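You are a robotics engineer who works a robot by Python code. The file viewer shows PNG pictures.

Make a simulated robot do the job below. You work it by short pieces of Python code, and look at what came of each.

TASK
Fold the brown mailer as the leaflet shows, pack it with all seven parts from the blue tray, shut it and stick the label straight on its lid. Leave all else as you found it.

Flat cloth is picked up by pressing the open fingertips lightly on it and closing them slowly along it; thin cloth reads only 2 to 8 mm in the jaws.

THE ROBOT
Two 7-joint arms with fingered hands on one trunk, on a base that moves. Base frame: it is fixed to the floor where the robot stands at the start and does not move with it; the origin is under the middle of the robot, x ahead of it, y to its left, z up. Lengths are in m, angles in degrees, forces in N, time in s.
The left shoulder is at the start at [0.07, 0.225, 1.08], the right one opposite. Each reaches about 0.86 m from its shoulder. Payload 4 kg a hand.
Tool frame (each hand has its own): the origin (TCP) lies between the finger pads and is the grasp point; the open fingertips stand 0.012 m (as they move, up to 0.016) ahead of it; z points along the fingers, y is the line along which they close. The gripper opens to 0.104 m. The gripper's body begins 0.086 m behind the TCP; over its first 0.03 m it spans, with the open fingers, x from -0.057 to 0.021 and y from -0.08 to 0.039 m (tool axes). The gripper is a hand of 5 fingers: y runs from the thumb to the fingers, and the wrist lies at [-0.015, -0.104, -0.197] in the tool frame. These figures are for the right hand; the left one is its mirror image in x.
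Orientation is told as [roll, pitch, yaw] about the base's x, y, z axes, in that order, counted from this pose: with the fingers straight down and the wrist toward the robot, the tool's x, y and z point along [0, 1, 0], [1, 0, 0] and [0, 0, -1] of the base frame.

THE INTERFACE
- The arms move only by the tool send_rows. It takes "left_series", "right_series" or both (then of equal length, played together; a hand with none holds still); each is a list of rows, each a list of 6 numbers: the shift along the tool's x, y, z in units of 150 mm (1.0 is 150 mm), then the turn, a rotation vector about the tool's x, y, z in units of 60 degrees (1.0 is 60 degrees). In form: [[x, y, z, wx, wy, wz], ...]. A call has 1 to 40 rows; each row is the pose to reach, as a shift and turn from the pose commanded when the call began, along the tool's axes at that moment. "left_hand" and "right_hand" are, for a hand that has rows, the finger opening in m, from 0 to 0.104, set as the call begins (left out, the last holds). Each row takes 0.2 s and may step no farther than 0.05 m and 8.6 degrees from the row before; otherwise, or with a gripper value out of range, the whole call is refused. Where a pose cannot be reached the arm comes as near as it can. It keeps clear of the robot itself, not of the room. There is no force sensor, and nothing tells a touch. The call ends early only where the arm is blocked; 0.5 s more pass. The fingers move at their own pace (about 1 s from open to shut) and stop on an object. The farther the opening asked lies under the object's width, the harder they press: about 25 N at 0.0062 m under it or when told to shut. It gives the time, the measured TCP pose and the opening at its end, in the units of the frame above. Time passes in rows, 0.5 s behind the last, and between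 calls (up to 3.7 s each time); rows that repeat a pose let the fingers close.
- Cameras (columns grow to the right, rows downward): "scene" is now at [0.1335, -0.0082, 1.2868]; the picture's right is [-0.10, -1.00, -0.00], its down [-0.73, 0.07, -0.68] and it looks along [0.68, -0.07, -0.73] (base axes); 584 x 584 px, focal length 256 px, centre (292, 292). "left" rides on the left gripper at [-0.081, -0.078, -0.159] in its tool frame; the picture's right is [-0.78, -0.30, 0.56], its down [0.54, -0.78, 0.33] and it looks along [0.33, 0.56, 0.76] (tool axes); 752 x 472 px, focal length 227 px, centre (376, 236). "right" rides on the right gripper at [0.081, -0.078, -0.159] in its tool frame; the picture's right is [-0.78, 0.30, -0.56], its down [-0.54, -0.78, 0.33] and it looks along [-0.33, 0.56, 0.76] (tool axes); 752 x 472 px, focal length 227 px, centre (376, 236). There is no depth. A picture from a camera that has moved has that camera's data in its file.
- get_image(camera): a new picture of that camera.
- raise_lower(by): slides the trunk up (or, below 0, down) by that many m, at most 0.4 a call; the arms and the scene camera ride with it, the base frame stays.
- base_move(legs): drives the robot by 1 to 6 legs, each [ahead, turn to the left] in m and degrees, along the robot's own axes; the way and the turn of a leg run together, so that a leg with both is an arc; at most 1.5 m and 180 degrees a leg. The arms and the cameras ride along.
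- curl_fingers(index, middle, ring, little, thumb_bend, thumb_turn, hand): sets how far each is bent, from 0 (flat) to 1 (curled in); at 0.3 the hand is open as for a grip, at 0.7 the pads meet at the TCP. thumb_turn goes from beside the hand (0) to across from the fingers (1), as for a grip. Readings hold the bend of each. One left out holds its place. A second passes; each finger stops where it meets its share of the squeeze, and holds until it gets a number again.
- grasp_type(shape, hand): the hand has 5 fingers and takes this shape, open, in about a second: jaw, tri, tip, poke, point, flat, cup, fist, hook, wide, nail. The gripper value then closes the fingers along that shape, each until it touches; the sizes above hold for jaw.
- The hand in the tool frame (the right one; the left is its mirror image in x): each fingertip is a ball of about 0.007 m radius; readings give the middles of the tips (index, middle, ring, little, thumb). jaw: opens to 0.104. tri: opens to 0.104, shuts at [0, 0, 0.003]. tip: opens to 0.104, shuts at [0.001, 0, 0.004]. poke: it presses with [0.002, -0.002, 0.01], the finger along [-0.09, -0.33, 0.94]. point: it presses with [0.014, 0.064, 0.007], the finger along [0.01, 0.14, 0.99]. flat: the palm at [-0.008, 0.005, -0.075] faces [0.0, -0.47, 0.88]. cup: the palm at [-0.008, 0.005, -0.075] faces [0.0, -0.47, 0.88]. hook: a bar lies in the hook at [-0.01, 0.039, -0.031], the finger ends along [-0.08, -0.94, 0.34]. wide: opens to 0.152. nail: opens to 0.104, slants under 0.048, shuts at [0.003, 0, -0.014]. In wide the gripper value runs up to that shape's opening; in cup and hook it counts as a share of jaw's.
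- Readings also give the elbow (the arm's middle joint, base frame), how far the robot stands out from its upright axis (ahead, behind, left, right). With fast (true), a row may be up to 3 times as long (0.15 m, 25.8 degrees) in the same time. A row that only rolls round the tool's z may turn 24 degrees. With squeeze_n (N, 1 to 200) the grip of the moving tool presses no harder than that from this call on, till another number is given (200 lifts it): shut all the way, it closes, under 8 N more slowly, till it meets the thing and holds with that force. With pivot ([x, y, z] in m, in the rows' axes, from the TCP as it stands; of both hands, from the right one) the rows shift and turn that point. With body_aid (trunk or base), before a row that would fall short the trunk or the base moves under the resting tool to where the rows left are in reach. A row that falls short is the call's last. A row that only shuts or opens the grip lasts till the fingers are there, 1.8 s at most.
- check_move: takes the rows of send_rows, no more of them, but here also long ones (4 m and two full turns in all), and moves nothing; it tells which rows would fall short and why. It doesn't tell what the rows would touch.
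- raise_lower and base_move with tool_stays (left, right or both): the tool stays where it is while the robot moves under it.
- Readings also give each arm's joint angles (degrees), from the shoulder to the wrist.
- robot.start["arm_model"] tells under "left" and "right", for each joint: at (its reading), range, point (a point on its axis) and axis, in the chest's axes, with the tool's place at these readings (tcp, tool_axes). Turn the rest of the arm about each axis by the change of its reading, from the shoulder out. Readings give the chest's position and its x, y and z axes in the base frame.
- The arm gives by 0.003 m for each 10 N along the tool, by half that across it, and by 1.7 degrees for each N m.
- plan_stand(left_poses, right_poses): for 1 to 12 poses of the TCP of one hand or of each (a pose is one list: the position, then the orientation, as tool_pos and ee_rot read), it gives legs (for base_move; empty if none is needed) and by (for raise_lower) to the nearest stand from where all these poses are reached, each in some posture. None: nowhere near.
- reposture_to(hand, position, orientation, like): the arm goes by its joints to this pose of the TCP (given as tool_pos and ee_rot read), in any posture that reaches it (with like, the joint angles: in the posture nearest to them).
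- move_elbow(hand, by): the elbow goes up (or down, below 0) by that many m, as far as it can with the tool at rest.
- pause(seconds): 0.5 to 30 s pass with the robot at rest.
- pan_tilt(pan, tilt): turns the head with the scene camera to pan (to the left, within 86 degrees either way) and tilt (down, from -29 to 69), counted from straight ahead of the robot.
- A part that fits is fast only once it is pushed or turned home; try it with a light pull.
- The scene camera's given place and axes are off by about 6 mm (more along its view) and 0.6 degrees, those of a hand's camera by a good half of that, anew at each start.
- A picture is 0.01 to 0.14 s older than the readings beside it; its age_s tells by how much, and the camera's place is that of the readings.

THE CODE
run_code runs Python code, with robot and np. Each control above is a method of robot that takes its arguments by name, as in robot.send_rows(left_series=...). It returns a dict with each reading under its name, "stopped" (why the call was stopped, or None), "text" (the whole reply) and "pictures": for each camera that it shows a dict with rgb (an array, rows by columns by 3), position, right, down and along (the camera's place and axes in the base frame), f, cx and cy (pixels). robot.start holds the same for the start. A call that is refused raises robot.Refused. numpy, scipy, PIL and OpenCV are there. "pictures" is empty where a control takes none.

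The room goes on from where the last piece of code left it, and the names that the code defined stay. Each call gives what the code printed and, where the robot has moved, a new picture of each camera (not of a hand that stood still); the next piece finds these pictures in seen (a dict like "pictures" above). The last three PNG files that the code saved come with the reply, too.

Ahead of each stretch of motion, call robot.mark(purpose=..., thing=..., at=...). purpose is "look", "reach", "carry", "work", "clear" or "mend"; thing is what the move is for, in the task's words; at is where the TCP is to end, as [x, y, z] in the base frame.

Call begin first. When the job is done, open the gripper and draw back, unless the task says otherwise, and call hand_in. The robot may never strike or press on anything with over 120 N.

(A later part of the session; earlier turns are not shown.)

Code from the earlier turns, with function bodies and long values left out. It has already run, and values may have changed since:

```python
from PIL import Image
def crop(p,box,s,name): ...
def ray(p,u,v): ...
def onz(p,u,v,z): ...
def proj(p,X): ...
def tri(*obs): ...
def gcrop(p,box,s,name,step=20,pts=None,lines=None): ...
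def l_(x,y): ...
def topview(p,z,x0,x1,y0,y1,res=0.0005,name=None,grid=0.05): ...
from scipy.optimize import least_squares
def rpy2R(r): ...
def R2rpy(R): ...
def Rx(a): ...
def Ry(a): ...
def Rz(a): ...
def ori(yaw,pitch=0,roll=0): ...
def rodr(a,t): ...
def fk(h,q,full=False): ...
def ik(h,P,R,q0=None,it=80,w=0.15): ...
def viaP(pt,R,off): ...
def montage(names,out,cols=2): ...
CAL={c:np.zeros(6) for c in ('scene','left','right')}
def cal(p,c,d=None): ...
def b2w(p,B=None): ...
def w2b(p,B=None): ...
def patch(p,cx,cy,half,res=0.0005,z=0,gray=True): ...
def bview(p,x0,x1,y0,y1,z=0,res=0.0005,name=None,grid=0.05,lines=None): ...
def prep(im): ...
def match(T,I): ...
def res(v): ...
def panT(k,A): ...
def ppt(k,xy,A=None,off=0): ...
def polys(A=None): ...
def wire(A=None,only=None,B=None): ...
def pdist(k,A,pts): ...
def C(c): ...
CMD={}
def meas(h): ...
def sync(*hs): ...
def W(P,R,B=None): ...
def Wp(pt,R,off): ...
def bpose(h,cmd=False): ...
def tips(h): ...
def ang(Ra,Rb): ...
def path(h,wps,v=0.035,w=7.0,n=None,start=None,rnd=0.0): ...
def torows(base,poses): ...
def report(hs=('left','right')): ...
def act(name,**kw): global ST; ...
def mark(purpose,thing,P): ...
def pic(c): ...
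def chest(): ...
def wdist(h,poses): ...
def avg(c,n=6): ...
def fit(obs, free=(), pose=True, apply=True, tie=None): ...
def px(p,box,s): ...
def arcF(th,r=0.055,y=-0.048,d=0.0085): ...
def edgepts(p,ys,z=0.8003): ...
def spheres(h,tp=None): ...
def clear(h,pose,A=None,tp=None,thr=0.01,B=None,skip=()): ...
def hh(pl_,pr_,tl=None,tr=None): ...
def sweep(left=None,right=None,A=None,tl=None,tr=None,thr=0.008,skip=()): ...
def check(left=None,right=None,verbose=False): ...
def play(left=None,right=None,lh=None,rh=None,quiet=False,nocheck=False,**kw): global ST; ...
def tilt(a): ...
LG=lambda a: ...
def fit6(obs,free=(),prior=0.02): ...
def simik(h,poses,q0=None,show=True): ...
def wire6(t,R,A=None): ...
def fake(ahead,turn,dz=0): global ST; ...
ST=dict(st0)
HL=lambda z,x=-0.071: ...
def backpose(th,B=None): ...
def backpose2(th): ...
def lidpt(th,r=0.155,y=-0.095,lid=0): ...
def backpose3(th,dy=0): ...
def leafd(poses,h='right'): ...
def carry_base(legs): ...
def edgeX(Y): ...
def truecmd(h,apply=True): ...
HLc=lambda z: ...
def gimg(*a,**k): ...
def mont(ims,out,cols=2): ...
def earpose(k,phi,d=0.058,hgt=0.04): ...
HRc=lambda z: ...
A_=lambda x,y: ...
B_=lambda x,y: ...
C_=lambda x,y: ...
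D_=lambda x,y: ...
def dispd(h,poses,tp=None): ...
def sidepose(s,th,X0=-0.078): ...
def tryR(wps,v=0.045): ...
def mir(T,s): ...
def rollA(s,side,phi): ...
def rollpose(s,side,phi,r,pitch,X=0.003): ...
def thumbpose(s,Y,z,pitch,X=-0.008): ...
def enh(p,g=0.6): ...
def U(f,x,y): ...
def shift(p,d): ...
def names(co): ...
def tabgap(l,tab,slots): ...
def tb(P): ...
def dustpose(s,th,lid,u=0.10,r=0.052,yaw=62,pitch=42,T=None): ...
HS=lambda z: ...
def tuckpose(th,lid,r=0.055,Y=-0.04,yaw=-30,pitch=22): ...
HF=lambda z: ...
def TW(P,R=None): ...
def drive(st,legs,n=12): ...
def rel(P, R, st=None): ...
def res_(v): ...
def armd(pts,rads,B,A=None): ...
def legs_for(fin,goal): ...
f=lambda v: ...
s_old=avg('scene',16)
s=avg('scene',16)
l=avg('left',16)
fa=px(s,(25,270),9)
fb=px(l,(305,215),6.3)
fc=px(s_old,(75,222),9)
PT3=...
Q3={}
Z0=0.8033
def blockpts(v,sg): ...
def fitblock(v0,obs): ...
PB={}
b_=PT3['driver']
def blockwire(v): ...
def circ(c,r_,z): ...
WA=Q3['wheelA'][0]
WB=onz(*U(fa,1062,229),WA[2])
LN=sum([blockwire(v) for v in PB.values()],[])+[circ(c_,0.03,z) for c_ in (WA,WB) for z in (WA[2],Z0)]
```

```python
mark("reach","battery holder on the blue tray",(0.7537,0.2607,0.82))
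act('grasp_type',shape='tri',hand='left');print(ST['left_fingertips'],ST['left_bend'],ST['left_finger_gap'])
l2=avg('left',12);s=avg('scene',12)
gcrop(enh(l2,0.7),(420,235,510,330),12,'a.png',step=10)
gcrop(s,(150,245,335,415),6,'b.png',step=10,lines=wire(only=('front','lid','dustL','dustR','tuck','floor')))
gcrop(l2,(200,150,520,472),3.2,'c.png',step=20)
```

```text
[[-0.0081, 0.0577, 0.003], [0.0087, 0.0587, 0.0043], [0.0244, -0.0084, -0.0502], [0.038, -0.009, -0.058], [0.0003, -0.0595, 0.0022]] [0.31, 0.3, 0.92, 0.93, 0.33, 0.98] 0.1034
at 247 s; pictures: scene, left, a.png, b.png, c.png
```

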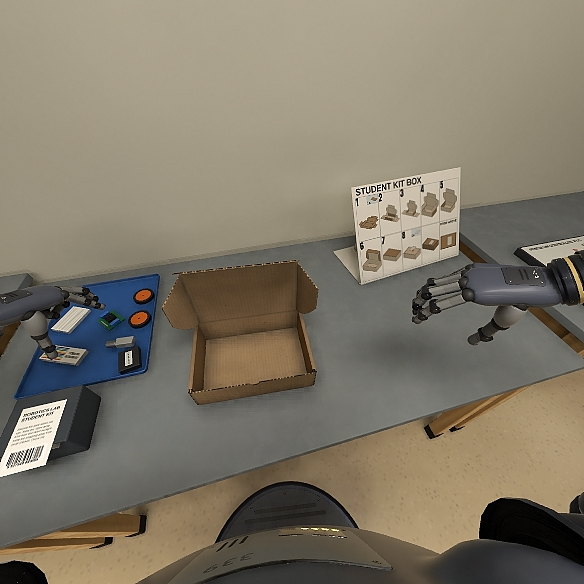

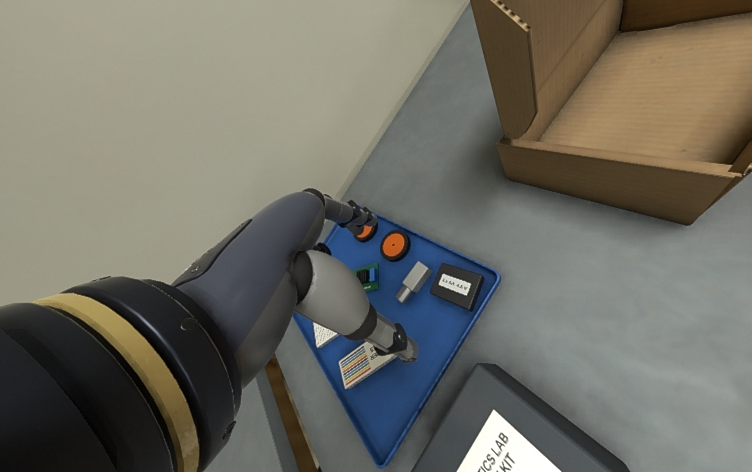

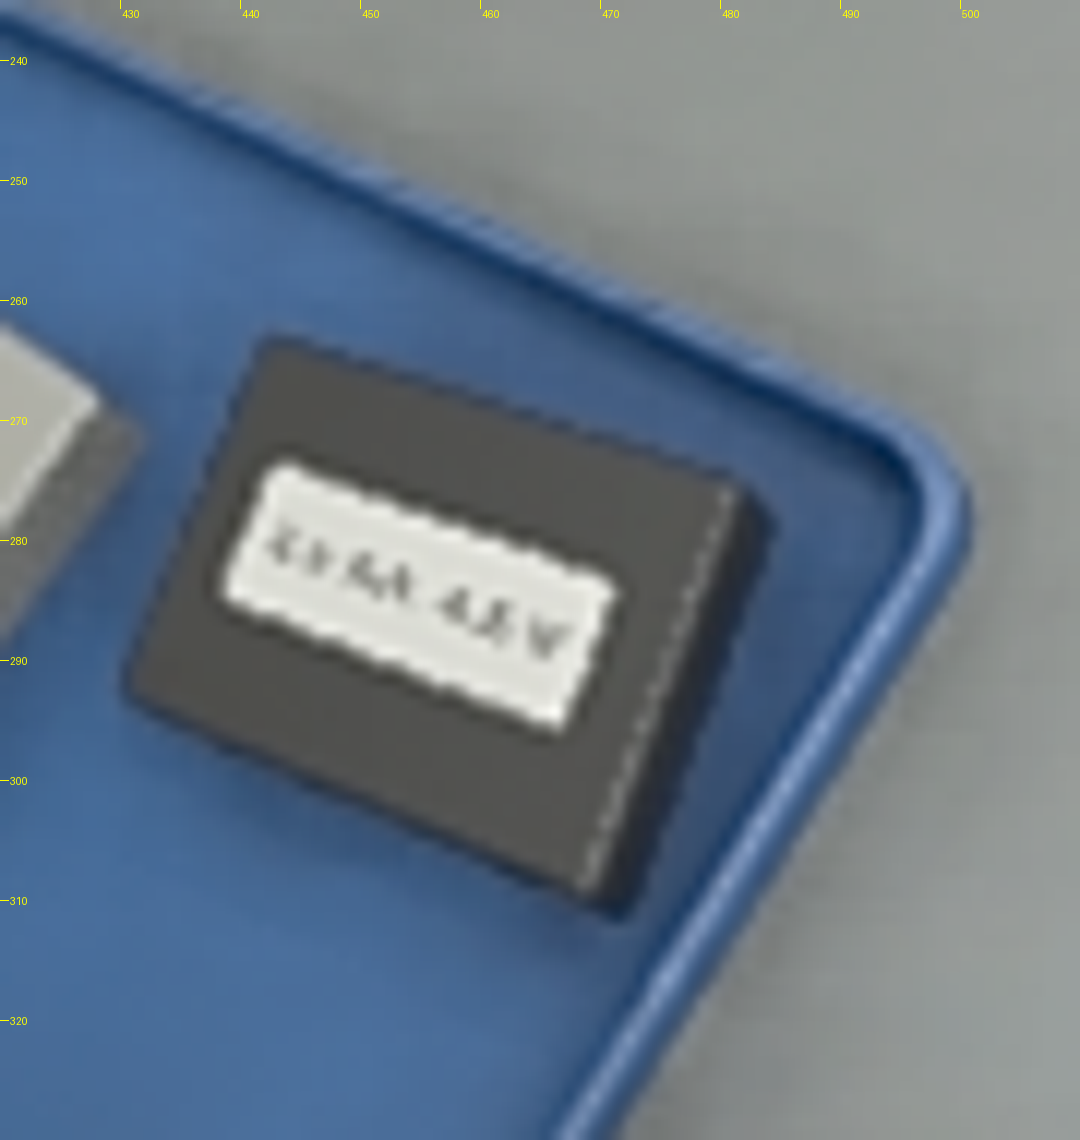

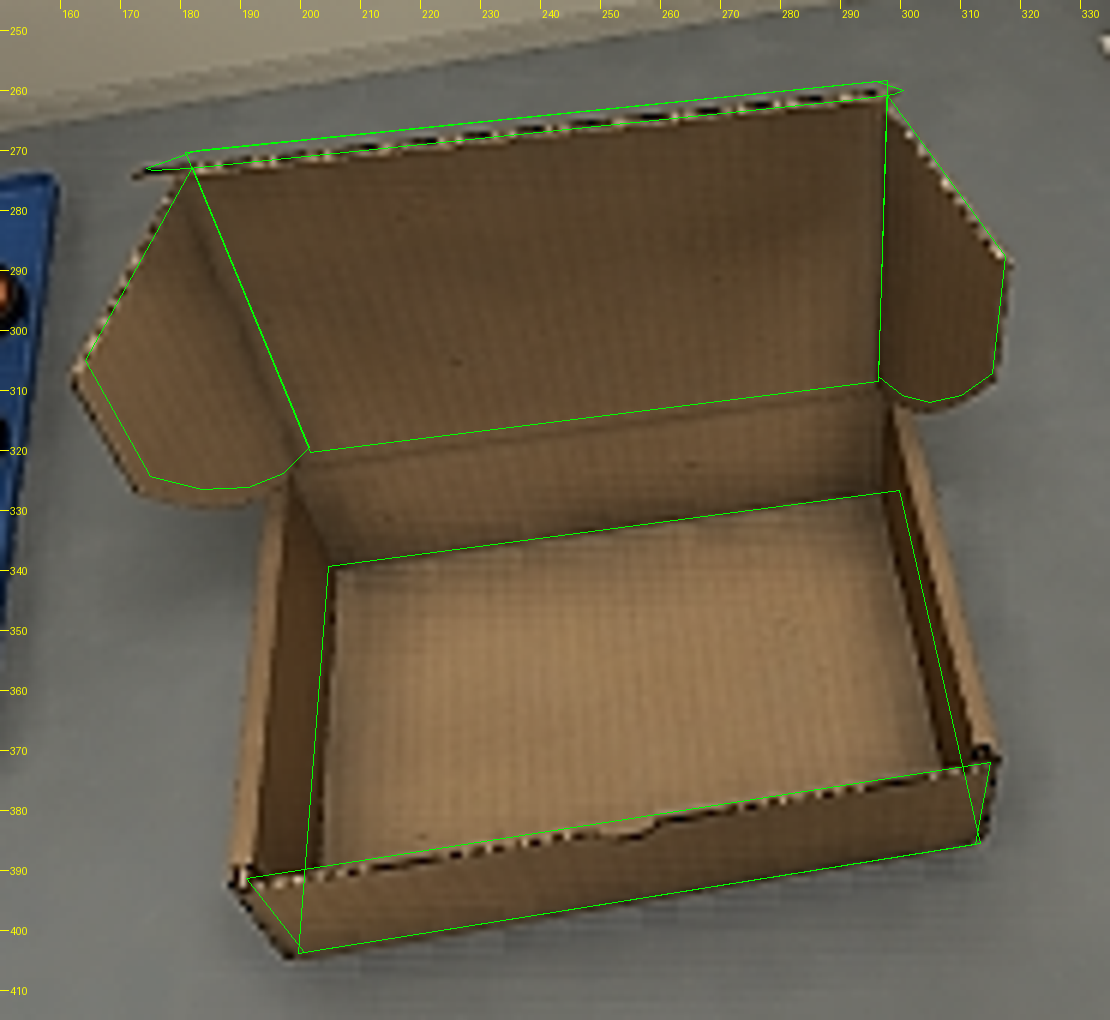

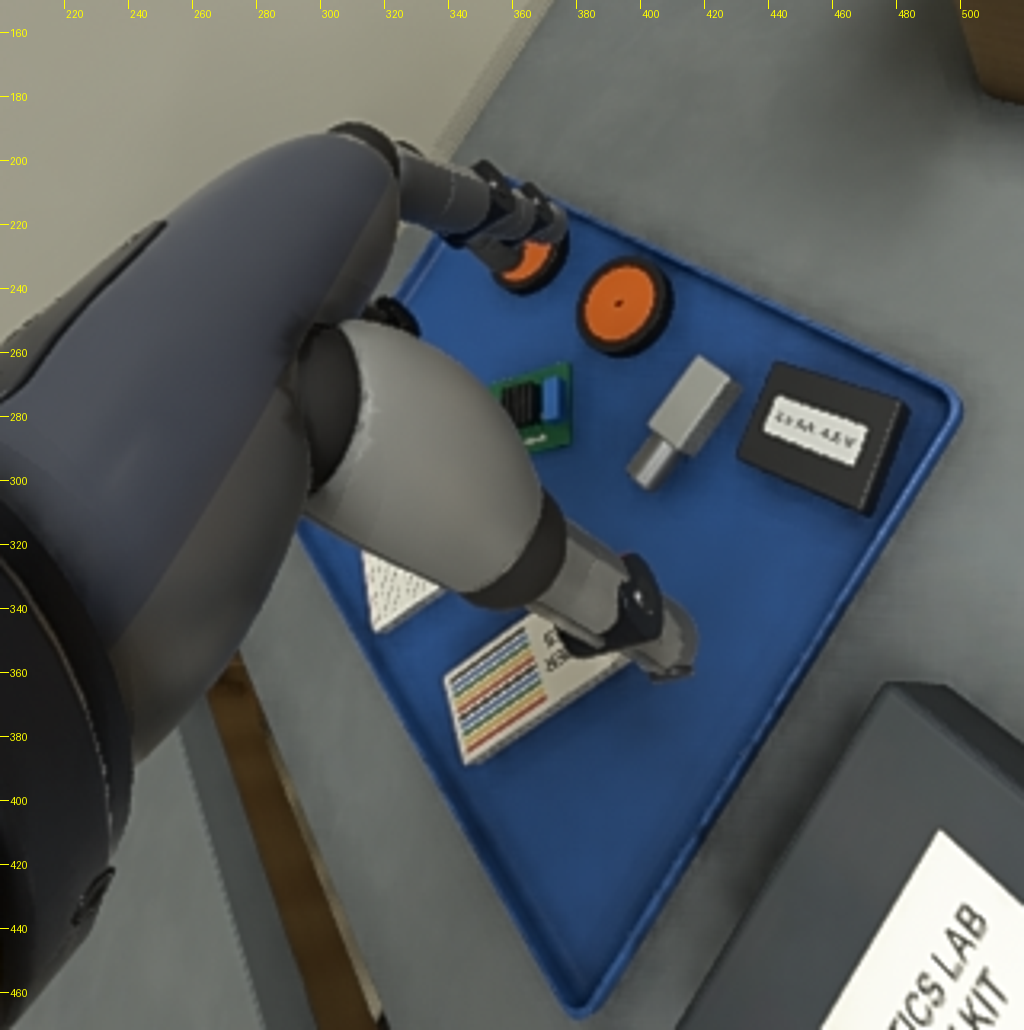

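```python
fs=px(s,(150,245),6)
obs=[fs(289,960,'floor',(-0.0875,0.133)),fs(982,843,'floor',(-0.0875,-0.133)),fs(240,886,'front',(-0.163,0.13)),fs(992,762,'front',(-0.163,-0.13)),fs(1010,263,'dustR',(0.303,-0.191)),fs(74,375,'dustL',(0.303,0.191)),fs(520,133,'tuck',(0.406,0.0)),fs(880,390,'back',(0.165,-0.121)),fs(310,465,'back',(0.165,0.121))]
fit(obs,free=('front','back','lid','dustL','dustR'))
fa2=px(l2,(420,235),12);fc2=px(l2,(200,150),3.2)
rim=[tb(onz(*U(*o),0.809)) for o in [(fa2,0,8),(fa2,400,188),(fa2,880,428),(fa2,945,530),(fa2,585,1130),(fc2,580,1008),(fc2,330,590)]];print(np.round(rim,4))
for k,v in PB.items():
    print(k,np.round(tb(np.array(blockwire(v)[0][:4]))[:,:2],3).tolist())
print(tb(WA),tb(WB))
```

```text
c [ 0.7292 -0.0496  0.8003] yaw 5.0 {'front': 87.3, 'back': 91.5, 'lid': -2.4, 'dustL': 61.4, 'dustR': 62.1} res [ 0.7 -0.1 -0.3  0.2  0.5 -0.2 -0.6  0.4 -0.3 -0.6  0.1 -0.6  1.1  0.9 -0.6  0.3 -0.9  0.2]
[[0.8856 0.0847 0.0087]
 [0.8203 0.0837 0.0087]
 [0.7589 0.0851 0.0087]
 [0.7483 0.0919 0.0087]
 [0.748  0.1646 0.0087]
 [0.7527 0.3607 0.0087]
 [0.997  0.364  0.0087]]
batt [[0.811, 0.153], [0.819, 0.108], [0.764, 0.098], [0.756, 0.143]]
motor [[0.856, 0.164], [0.853, 0.124], [0.834, 0.125], [0.836, 0.166]]
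jumper [[0.883, 0.329], [0.843, 0.238], [0.808, 0.254], [0.848, 0.345]]
bread [[1.016, 0.316], [0.991, 0.267], [0.918, 0.304], [0.943, 0.352]]
driver [[0.943, 0.238], [0.974, 0.203], [0.93, 0.163], [0.898, 0.198]]
[0.9169 0.1203 0.0155] [1.0071 0.121  0.0155]
at 247 s; pictures: none, as the robot has not moved
```

```python
def TRI(g):
    y=g/2+0.007;return np.array([[-0.008,y,0.004],[0.0087,y,0.0043],[0.0244,-0.0084,-0.0502],[0.038,-0.009,-0.058],[0.0003,-y-0.0005,0.003]])
PARTS={k:dict(c=np.array(v[:2]),yaw=v[2]*100,L=v[3],W=v[4],H=v[5],z=Z0) for k,v in PB.items()}
PARTS['driver']['H']=0.013
PARTS['wheelA']=dict(c=WA[:2].copy(),yaw=0,L=0.056,W=0.056,H=0.011,z=Z0);PARTS['wheelB']=dict(c=WB[:2].copy(),yaw=0,L=0.056,W=0.056,H=0.011,z=Z0)
def partd(pose,tp,thr=0.008,skip=()):
    c_,r_,n_=spheres('left',tp);Wd=c_@pose[1].T+pose[0];o={}
    for k,p in PARTS.items():
        if k in skip:continue
        q=(Wd-np.r_[p['c'],p['z']+p['H']/2])@Rz(p['yaw'])
        if 'wheel' in k:d=np.hypot(np.maximum(np.hypot(q[:,0],q[:,1])-p['L']/2,0),np.maximum(abs(q[:,2])-p['H']/2,0))-r_
        else:d=np.linalg.norm(np.maximum(abs(q)-np.array([p['L'],p['W'],p['H']])/2,0),axis=1)-r_
        if d.min()<thr:o[k+':'+n_[d.argmin()]]=round(float(d.min()*1000),1)
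    q=tb(Wd);dr=np.min([abs(q[:,1]-0.0845),abs(q[:,1]-0.362),abs(q[:,0]-0.749)],0)-0.002
    d=np.where((q[:,0]>0.73)&(q[:,1]>0.06),np.hypot(np.maximum(dr,0),np.maximum(Wd[:,2]-0.8095,0))-r_,1)
    if d.min()<thr:o['rim:'+n_[d.argmin()]]=round(float(d.min()*1000),1)
    return o
# name: (grasp yaw, width, open, TCP height over its base, offset)
GR={'batt':(-69.6,0.046,0.058,0.0155),'jumper':(-13.7,0.039,0.056,0.0118),'motor':(6.1,0.0197,0.038,0.014),'bread':(-16.6,0.082,0.098,0.011),'wheelA':(-10,0.056,0.072,0.0115),'wheelB':(-15,0.056,0.072,0.0115),'driver':(-37.8,0.047,0.062,0.0125)}
def grasp(k,dz=0): g=GR[k];return np.r_[PARTS[k]['c'],PARTS[k]['z']+g[3]+dz],ori(g[0])
PL={'batt':(-0.038,-0.005,0.0,-90),'jumper':(0.022,0.04,0.0,0),'motor':(0.022,0.035,0.0113,0),'bread':(-0.003,-0.078,0.0,0),'wheelA':(0.0,-0.078,0.009,-5),'wheelB':(0.0,-0.078,0.020,-10),'driver':(-0.038,0.06,0.0,-90)}
def place(k,dz=0): x,y,z,a=PL[k];return W((x,y,0.0023+z+GR[k][3]+dz),ori(a))
done=[]
for k in ['batt','jumper','motor','bread','wheelA','wheelB','driver']:
    g=grasp(k);print(k,'pick',partd(g,TRI(GR[k][2]),skip=done),{a:b for a,b in clear('left',g,None,TRI(GR[k][2]),0.03).items() if 'table' not in a},'wd',wdist('left',[g,place(k),place(k,0.085)]).round(3))
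    for dz in (0,0.04,0.085): print('   place',dz,{a:b for a,b in clear('left',place(k,dz),None,TRI(GR[k][1]+0.01),0.012,skip=('floor','earFL','earBL','earFR','earBR')).items() if 'table' not in a})
    done.append(k)
```

```text
batt pick {'batt:index_tip': 6.1, 'rim:index_tip': -1.1} {} wd [0.495 0.408 0.378]
   place 0 {}
   place 0.04 {}
   place 0.085 {'tuck:wrist': 5}
jumper pick {} {} wd [0.526 0.375 0.342]
   place 0 {'back:middle': 2, 'back:index': 12}
   place 0.04 {'lid:middle': 1, 'back:middle': 4, 'lid:index': 11}
   place 0.085 {'lid:middle': 2, 'lid:index': 12}
motor pick {} {} wd [0.44  0.371 0.34 ]
   place 0 {'back:middle': 7, 'lid:middle': 11}
   place 0.04 {'lid:middle': 7}
   place 0.085 {'lid:middle': 7}
bread pick {'bread:index': 6.6} {} wd [0.637 0.42  0.39 ]
   place 0 {}
   place 0.04 {}
   place 0.085 {}
wheelA pick {'rim:index_tip': 4.6} {} wd [0.516 0.413 0.384]
   place 0 {}
   place 0.04 {}
   place 0.085 {}
wheelB pick {'rim:index_tip': 2.2} {} wd [0.605 0.405 0.378]
   place 0 {}
   place 0.04 {}
   place 0.085 {}
driver pick {'driver:middle_tip': 7.5} {} wd [0.598 0.398 0.366]
   place 0 {'dustL:wrist': 1, 'stripL:thumb': 10, 'innerL:thumb': 10}
   place 0.04 {'dustL:wrist': 7, 'stripL:thumb': 11, 'innerL:thumb': 11}
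   place 0.085 {}
at 247 s; pictures: none, as the robot has not moved
```

```python
PL.update(batt=(-0.036,-0.014,0.0,-90),jumper=(0.016,0.04,0.0,0),motor=(0.016,0.035,0.0113,0),driver=(-0.042,0.055,0.0,-85))
GR['batt']=(-69.6,0.046,0.057,0.016)
OFF={'batt':(0.003,0)}
def grasp(k,dz=0):
    g=GR[k];R=ori(g[0]);o=OFF.get(k,(0,0));return np.r_[PARTS[k]['c'],PARTS[k]['z']+g[3]+dz]+R@np.array([o[0],o[1],0]),R
print(partd(grasp('batt'),TRI(0.057)))
def partwire(k):
    p=PARTS[k]
    if 'wheel' in k: return [circ(p['c'],p['L']/2,z) for z in (p['z'],p['z']+p['H'])]
    t=[np.r_[p['c'],p['z']+p['H']]+Rz(p['yaw'])@np.array([a*p['L']/2,b*p['W']/2,0]) for a,b in ((1,1),(1,-1),(-1,-1),(-1,1),(1,1))];return [t,[[q[0],q[1],p['z']] for q in t]]
def lookpart(k,name='a.png',half=70,sc=7,extra=()):
    global l
    l=avg('left',8);u,v=proj(l,np.r_[PARTS[k]['c'],PARTS[k]['z']+PARTS[k]['H']]);bx_=(int(u-half),int(v-half),int(u+half),int(v+half))
    gcrop(enh(l,0.75),bx_,sc,name,step=20,lines=partwire(k)+list(extra));return px(l,bx_[:2],sc)
mark("reach","battery holder on the blue tray",grasp('batt')[0])
play(left=path('left',[grasp('batt',0.045)],v=0.03),lh=0.057)
print(ST['left_fingertips'])
f_=lookpart('batt',extra=partwire('motor'))
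```

```text
{'batt:index_tip': 5.6, 'rim:index_tip': -0.2}
t 249.0 rows 7
left box [0.0557 0.3076 0.0637] err mm [ 1.5 -0.2 -0.3] deg 0.2 gap 0.0553 q [33.4, 66.3, -39.0, 89.6, 103.1, -67.6, -63.8]
[[-0.0079, 0.0363, 0.0037], [0.0095, 0.0355, 0.0043], [0.0251, -0.0075, -0.055], [0.0373, -0.0084, -0.0619], [0.0, -0.0369, 0.0036]]
at 249 s; pictures: scene, left, a.png
```

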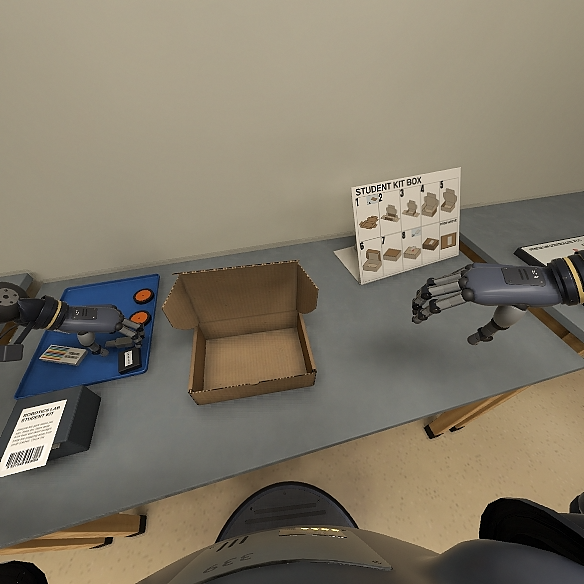

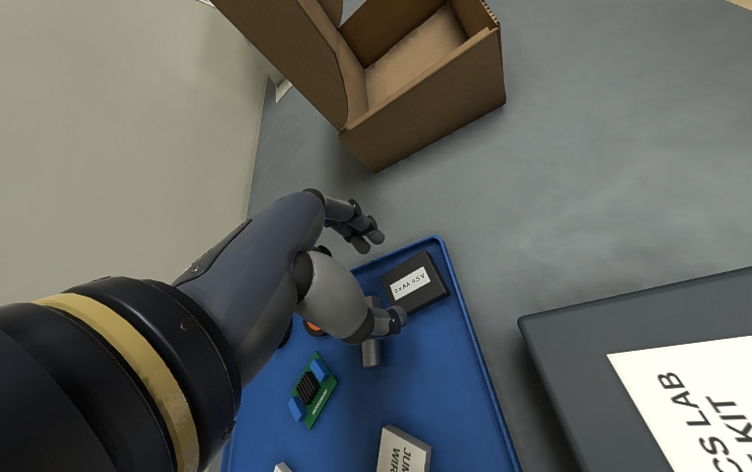

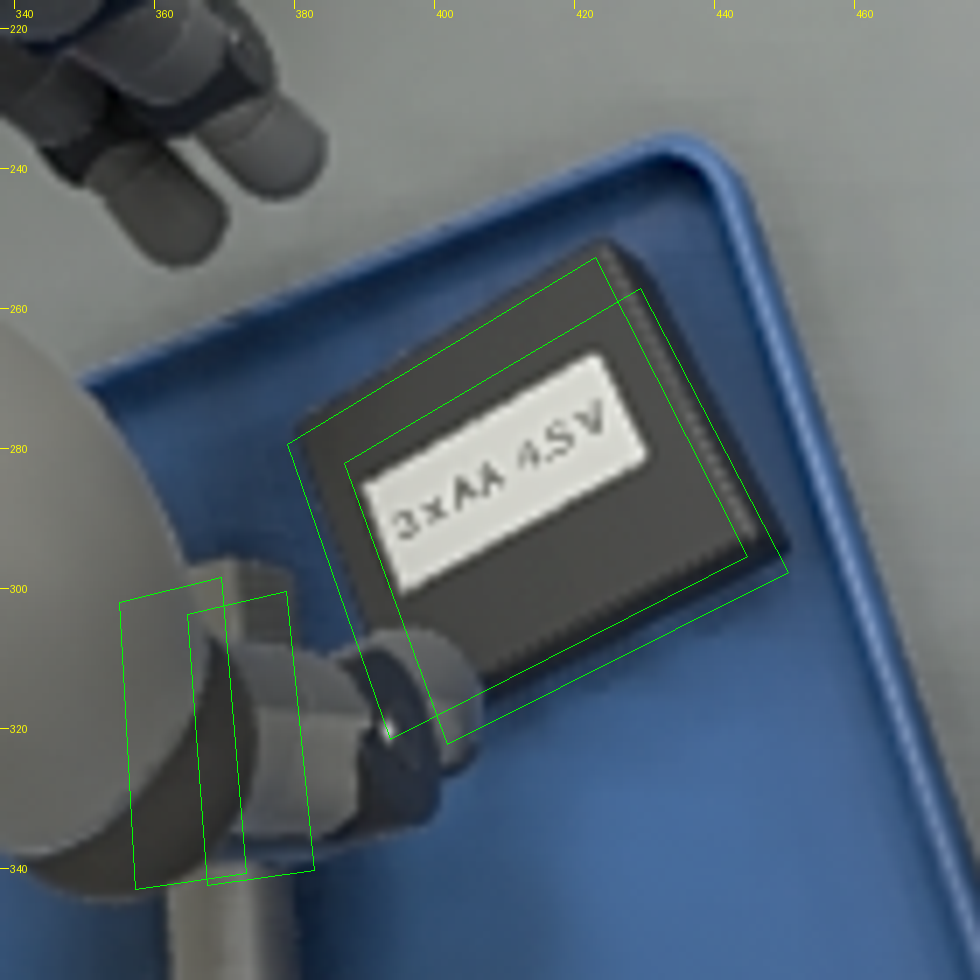

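```python
lB=l
P,R=meas('left');tp=np.array(ST['left_fingertips'])@R.T+P
def ballcirc(p,c_,r_): 
    d=c_-p['position'];d/=np.linalg.norm(d);a=np.cross(d,[0,0,1]);a/=np.linalg.norm(a);b=np.cross(d,a);return [c_+r_*(np.cos(t)*a+np.sin(t)*b) for t in np.linspace(0,2*np.pi,24)]
gcrop(enh(l,0.7),(345,215,420,340),8,'a.png',step=10,lines=[ballcirc(l,tp[i],0.007) for i in (0,1,4)])
gcrop(enh(l,0.7),(275,340,355,440),11,'b.png',step=10,lines=partwire('driver'))
for a_,b_ in [((605,238),(fb,1112,380)),((757,535),(fb,1036,597)),((293,425),(fb,862,303)),((790,548),(fb,1058,610))]:
    X,e=tri(U(f_,*a_),U(*b_));print(np.round(X,4),e)
print(np.round(partwire('batt')[0],4))
```

```text
[0.7319 0.2301 0.8282] [0.0011, 0.0011]
[0.7159 0.2715 0.8291] [0.0006, 0.0006]
[0.7826 0.2488 0.8284] [0.0011, 0.0011]
[0.7157 0.2713 0.8162] [0.0004, 0.0004]
[[0.7718 0.2919 0.8199]
 [0.7878 0.249  0.8199]
 [0.7356 0.2296 0.8199]
 [0.7196 0.2724 0.8199]
 [0.7718 0.2919 0.8199]]
at 249 s; pictures: a.png, b.png
```

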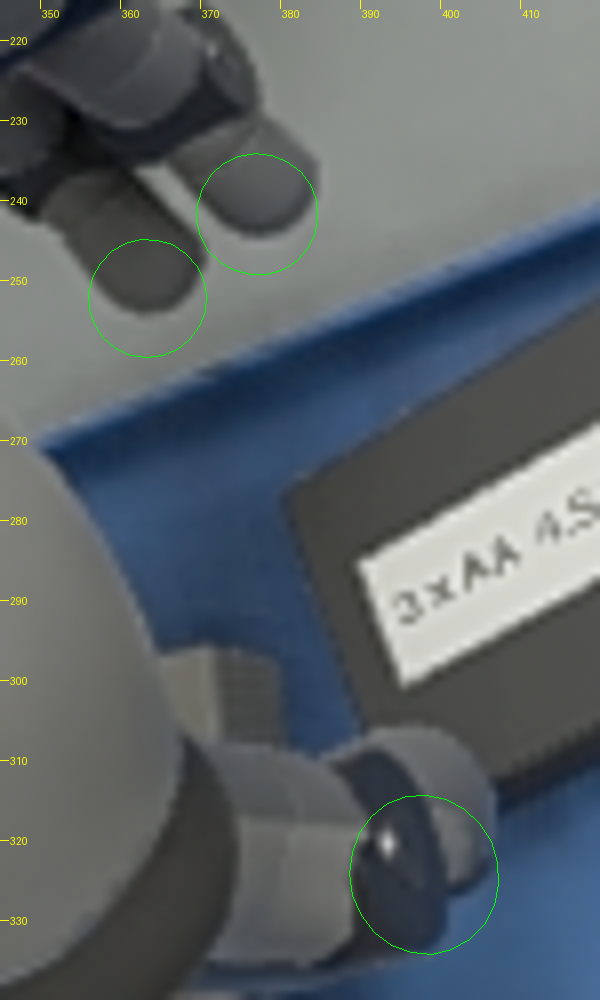

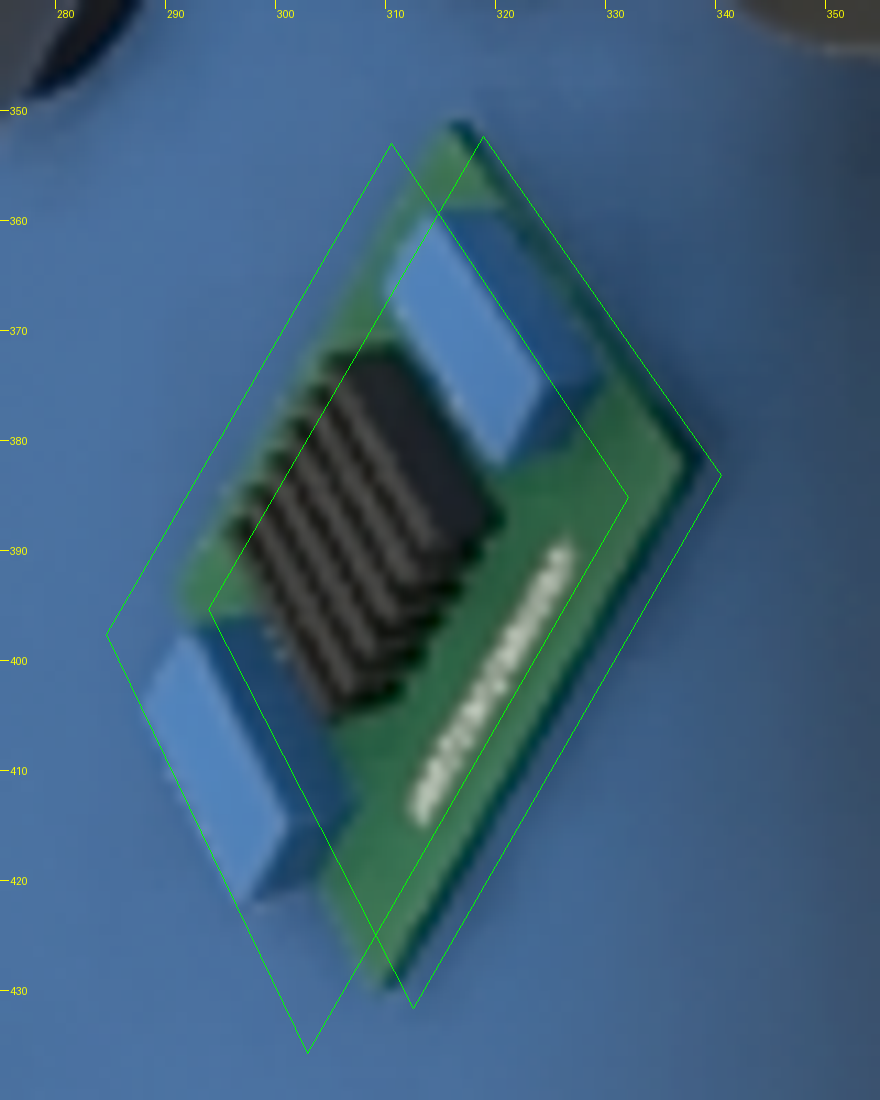

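```python
def grip(k,sq=15,gap=None):
    play(left=path('left',[grasp(k,0.012),grasp(k)+(0.012,)],v=0.022),lh=gap,quiet=True);print('at grasp',np.round((meas('left')[0]-CMD['left'][0])*1000,1))
    play(left=[CMD['left']],lh=0.0,squeeze_n=sq)
    print('gap',ST['left_finger_gap'],ST['left_fingertips'])
grip('batt')
f_=lookpart('batt')
```

```text
at grasp [ 0.5 -0.9  5.4]
t 251.7 rows 1
left box [0.0537 0.306  0.0243] err mm [-0.6 -1.8  5.3] deg 0.3 gap 0.043 q [30.5, 63.4, -39.7, 85.9, 102.0, -64.6, -67.4]
gap 0.043 [[-0.0082, 0.0305, 0.0036], [0.0097, 0.0294, 0.0039], [0.025, -0.0064, -0.0605], [0.0359, -0.0071, -0.0671], [0.0003, -0.0278, 0.002]]
at 252 s; pictures: scene, left, a.png
```

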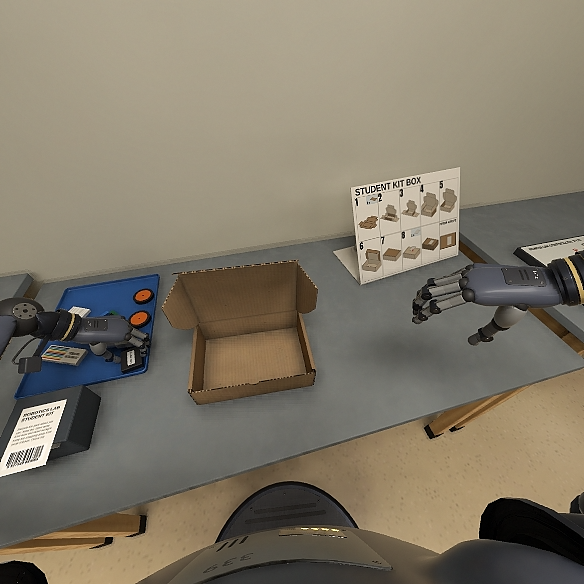

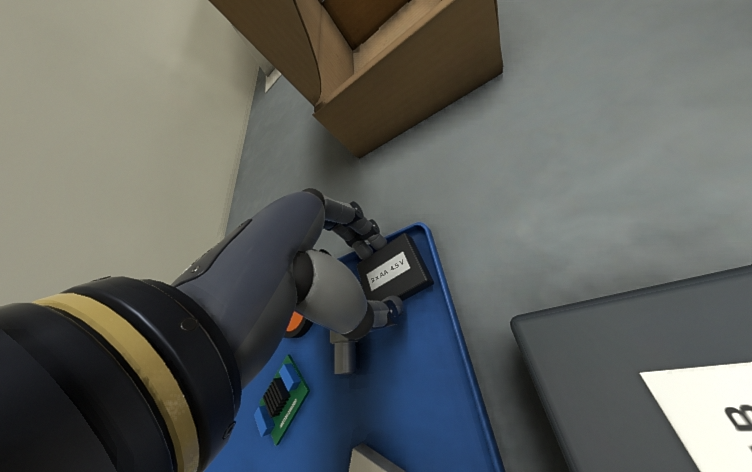

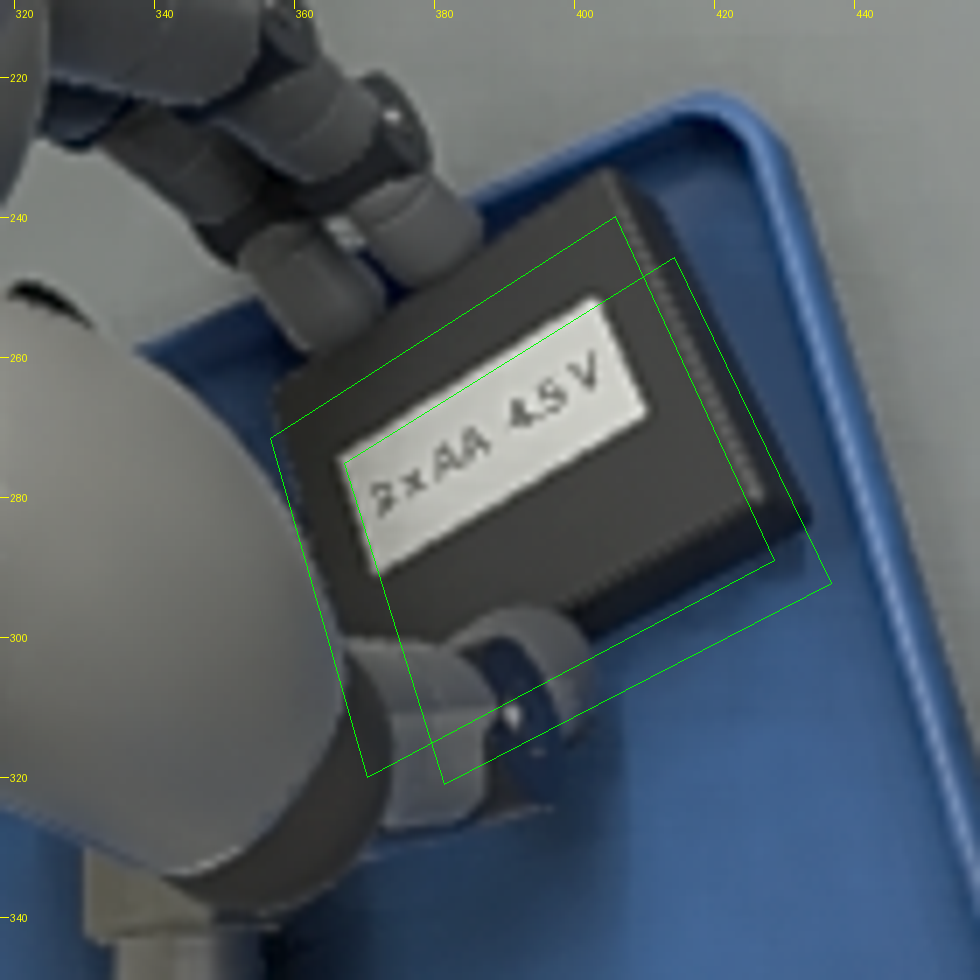

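```python
print(CAL)
lG=l;s=avg('scene',16);rr=avg('right',16)
gcrop(s,(80,315,160,390),14,'a.png',step=10,lines=partwire('batt')+[ballcirc(s,q,0.007) for q in (np.array(ST['left_fingertips'])@meas('left')[1].T+meas('left')[0])[[0,1,4]]])
gcrop(enh(rr,0.7),(295,85,365,160),14,'b.png',step=10,lines=partwire('batt')+[ballcirc(rr,q,0.007) for q in (np.array(ST['left_fingertips'])@meas('left')[1].T+meas('left')[0])[[0,1,4]]])
```

```text
{'scene': array([ 0.0024,  0.003 ,  0.0016,  0.0007,  0.0041, -0.005 ]), 'left': array([-0.0033,  0.0003,  0.0023, -0.0028,  0.0031,  0.0015]), 'right': array([-0.0005,  0.0019, -0.0022,  0.0049,  0.0023,  0.001 ])}
at 252 s; pictures: a.png, b.png
```

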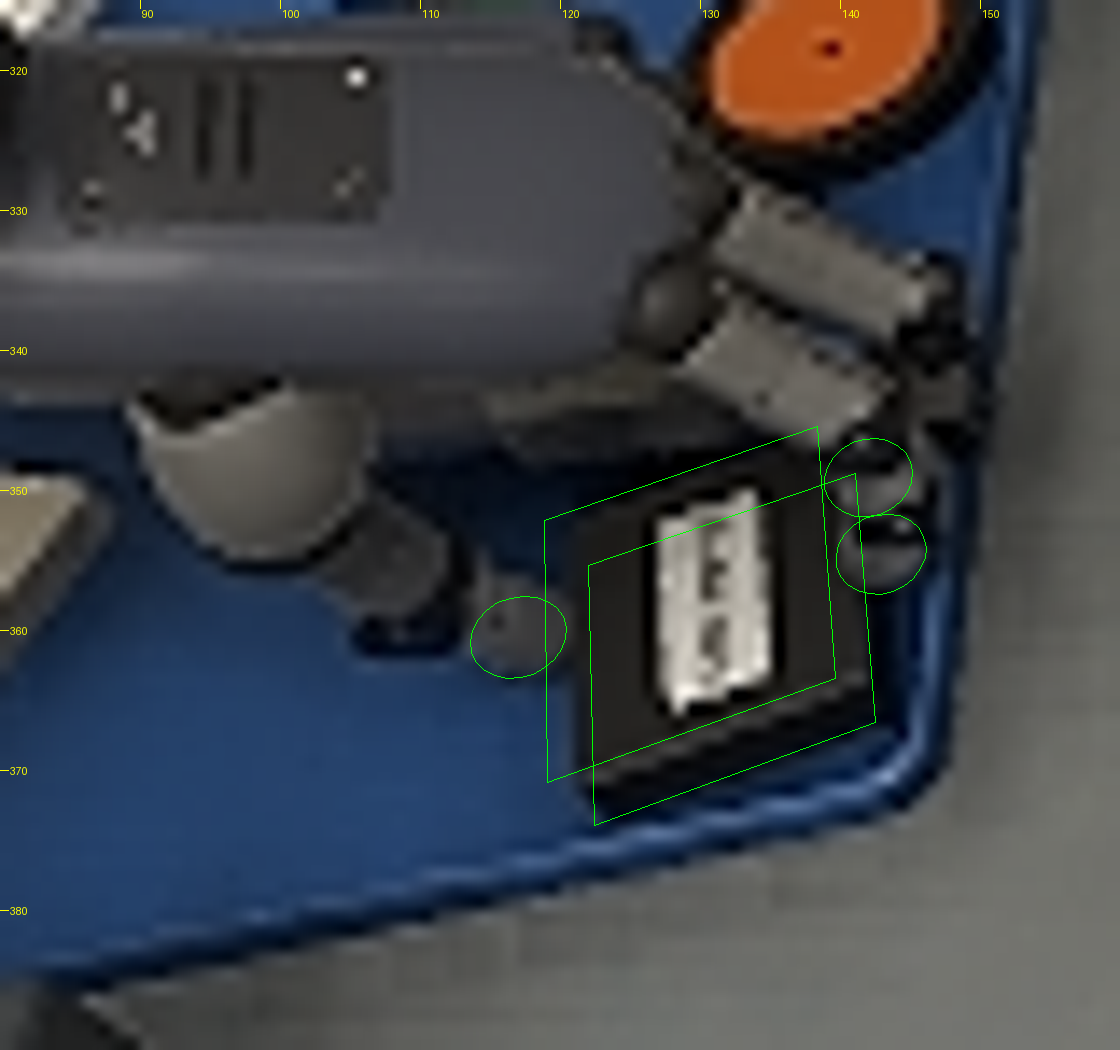

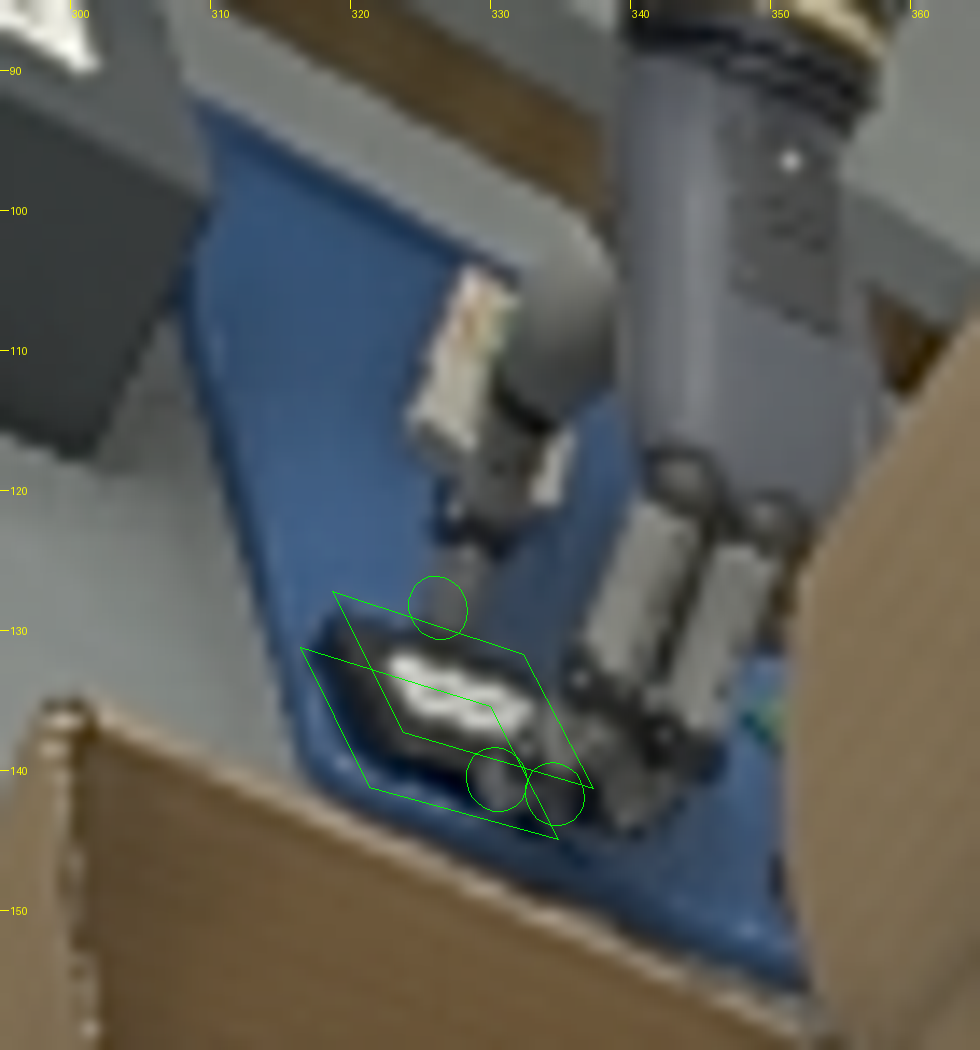

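```python
import inspect
l=avg('left',6);s=avg('scene',6);r=avg('right',4)
Image.fromarray(enh(l,0.75)['rgb']).resize((1504,944),Image.BICUBIC).save('a.png')
Image.fromarray(s['rgb']).resize((1168,1168),Image.BICUBIC).save('b.png')
report()
print(ST['left_fingertips'])
```

```text
left box [0.0537 0.306  0.0243] err mm [-0.6 -1.8  5.3] deg 0.3 gap 0.043 q [30.5, 63.4, -39.7, 85.9, 102.0, -64.6, -67.4]
right box [-0.1372 -0.3213  0.2639] err mm [-0.7 -0.   0.2] deg 0.1 gap 0.0818 q [33.4, 113.5, -39.0, 130.9, 151.0, -42.9, -67.6]
[[-0.0082, 0.0305, 0.0036], [0.0097, 0.0294, 0.0039], [0.025, -0.0064, -0.0605], [0.0359, -0.0071, -0.0671], [0.0003, -0.0278, 0.002]]
at 252 s; pictures: a.png, b.png
```

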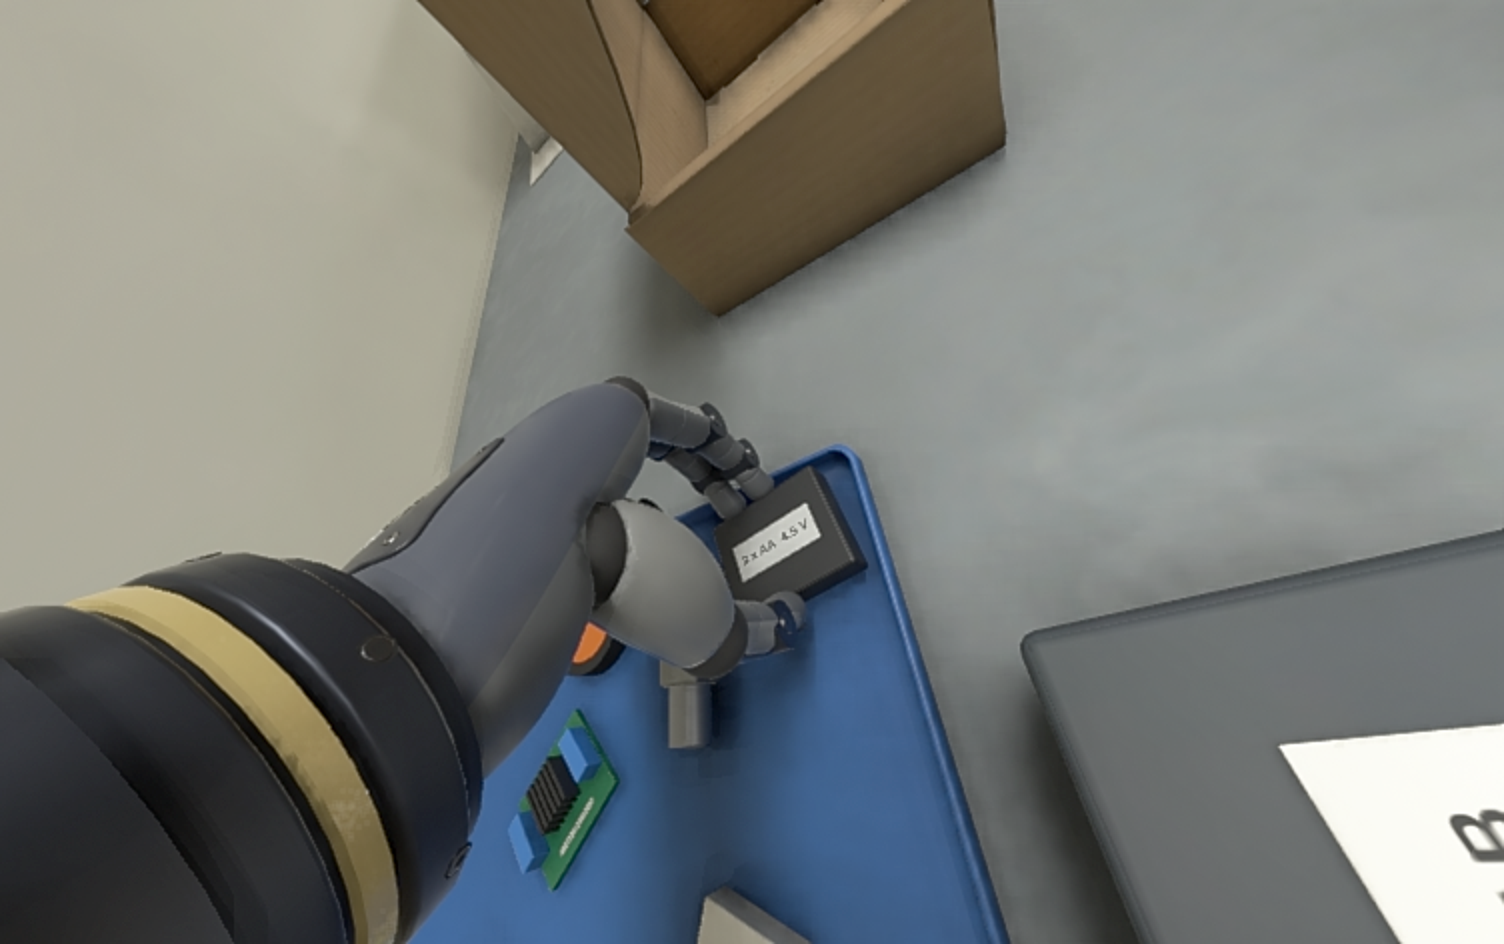

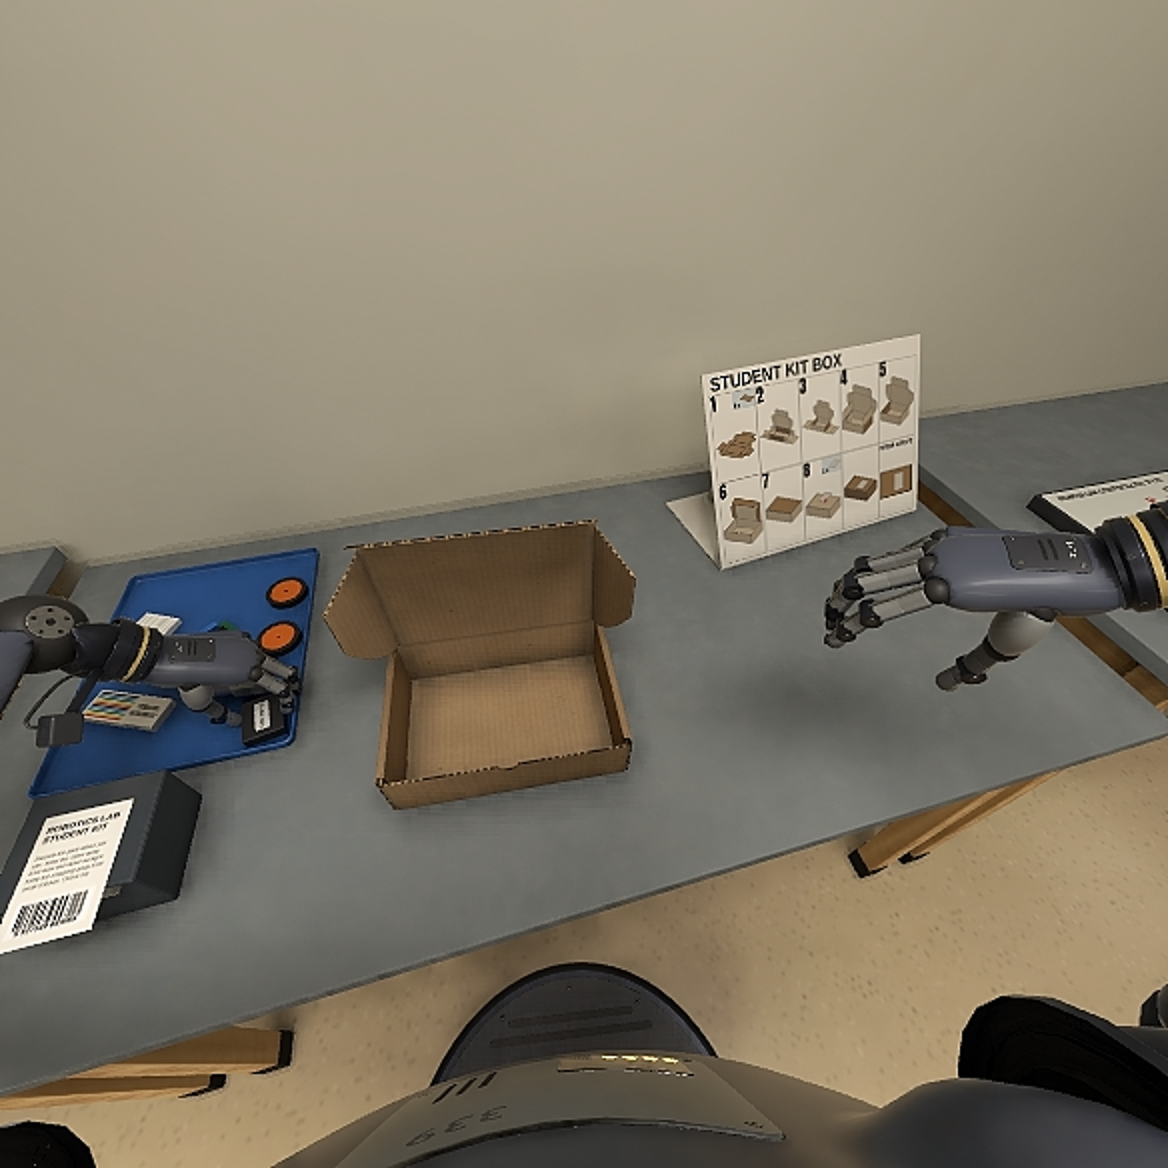

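```python
P,R=meas('left');tp=np.array(ST['left_fingertips'])
balls=[P+R@t for t in tp[[0,1,4]]]
print(np.round(balls,4))
gcrop(enh(l,0.6),(330,205,450,335),9,'a.png',step=10,lines=[ballcirc(l,b,0.007) for b in balls])
gcrop(enh(s,0.6),(95,325,165,385),14,'b.png',step=10,lines=[ballcirc(s,b,0.007) for b in balls])
gcrop(enh(l,0.6),(330,205,450,335),9,'c.png',step=10)
```

```text
[[0.7591 0.2284 0.8211]
 [0.7755 0.2357 0.8209]
 [0.7467 0.286  0.8225]]
at 252 s; pictures: a.png, b.png, c.png
```

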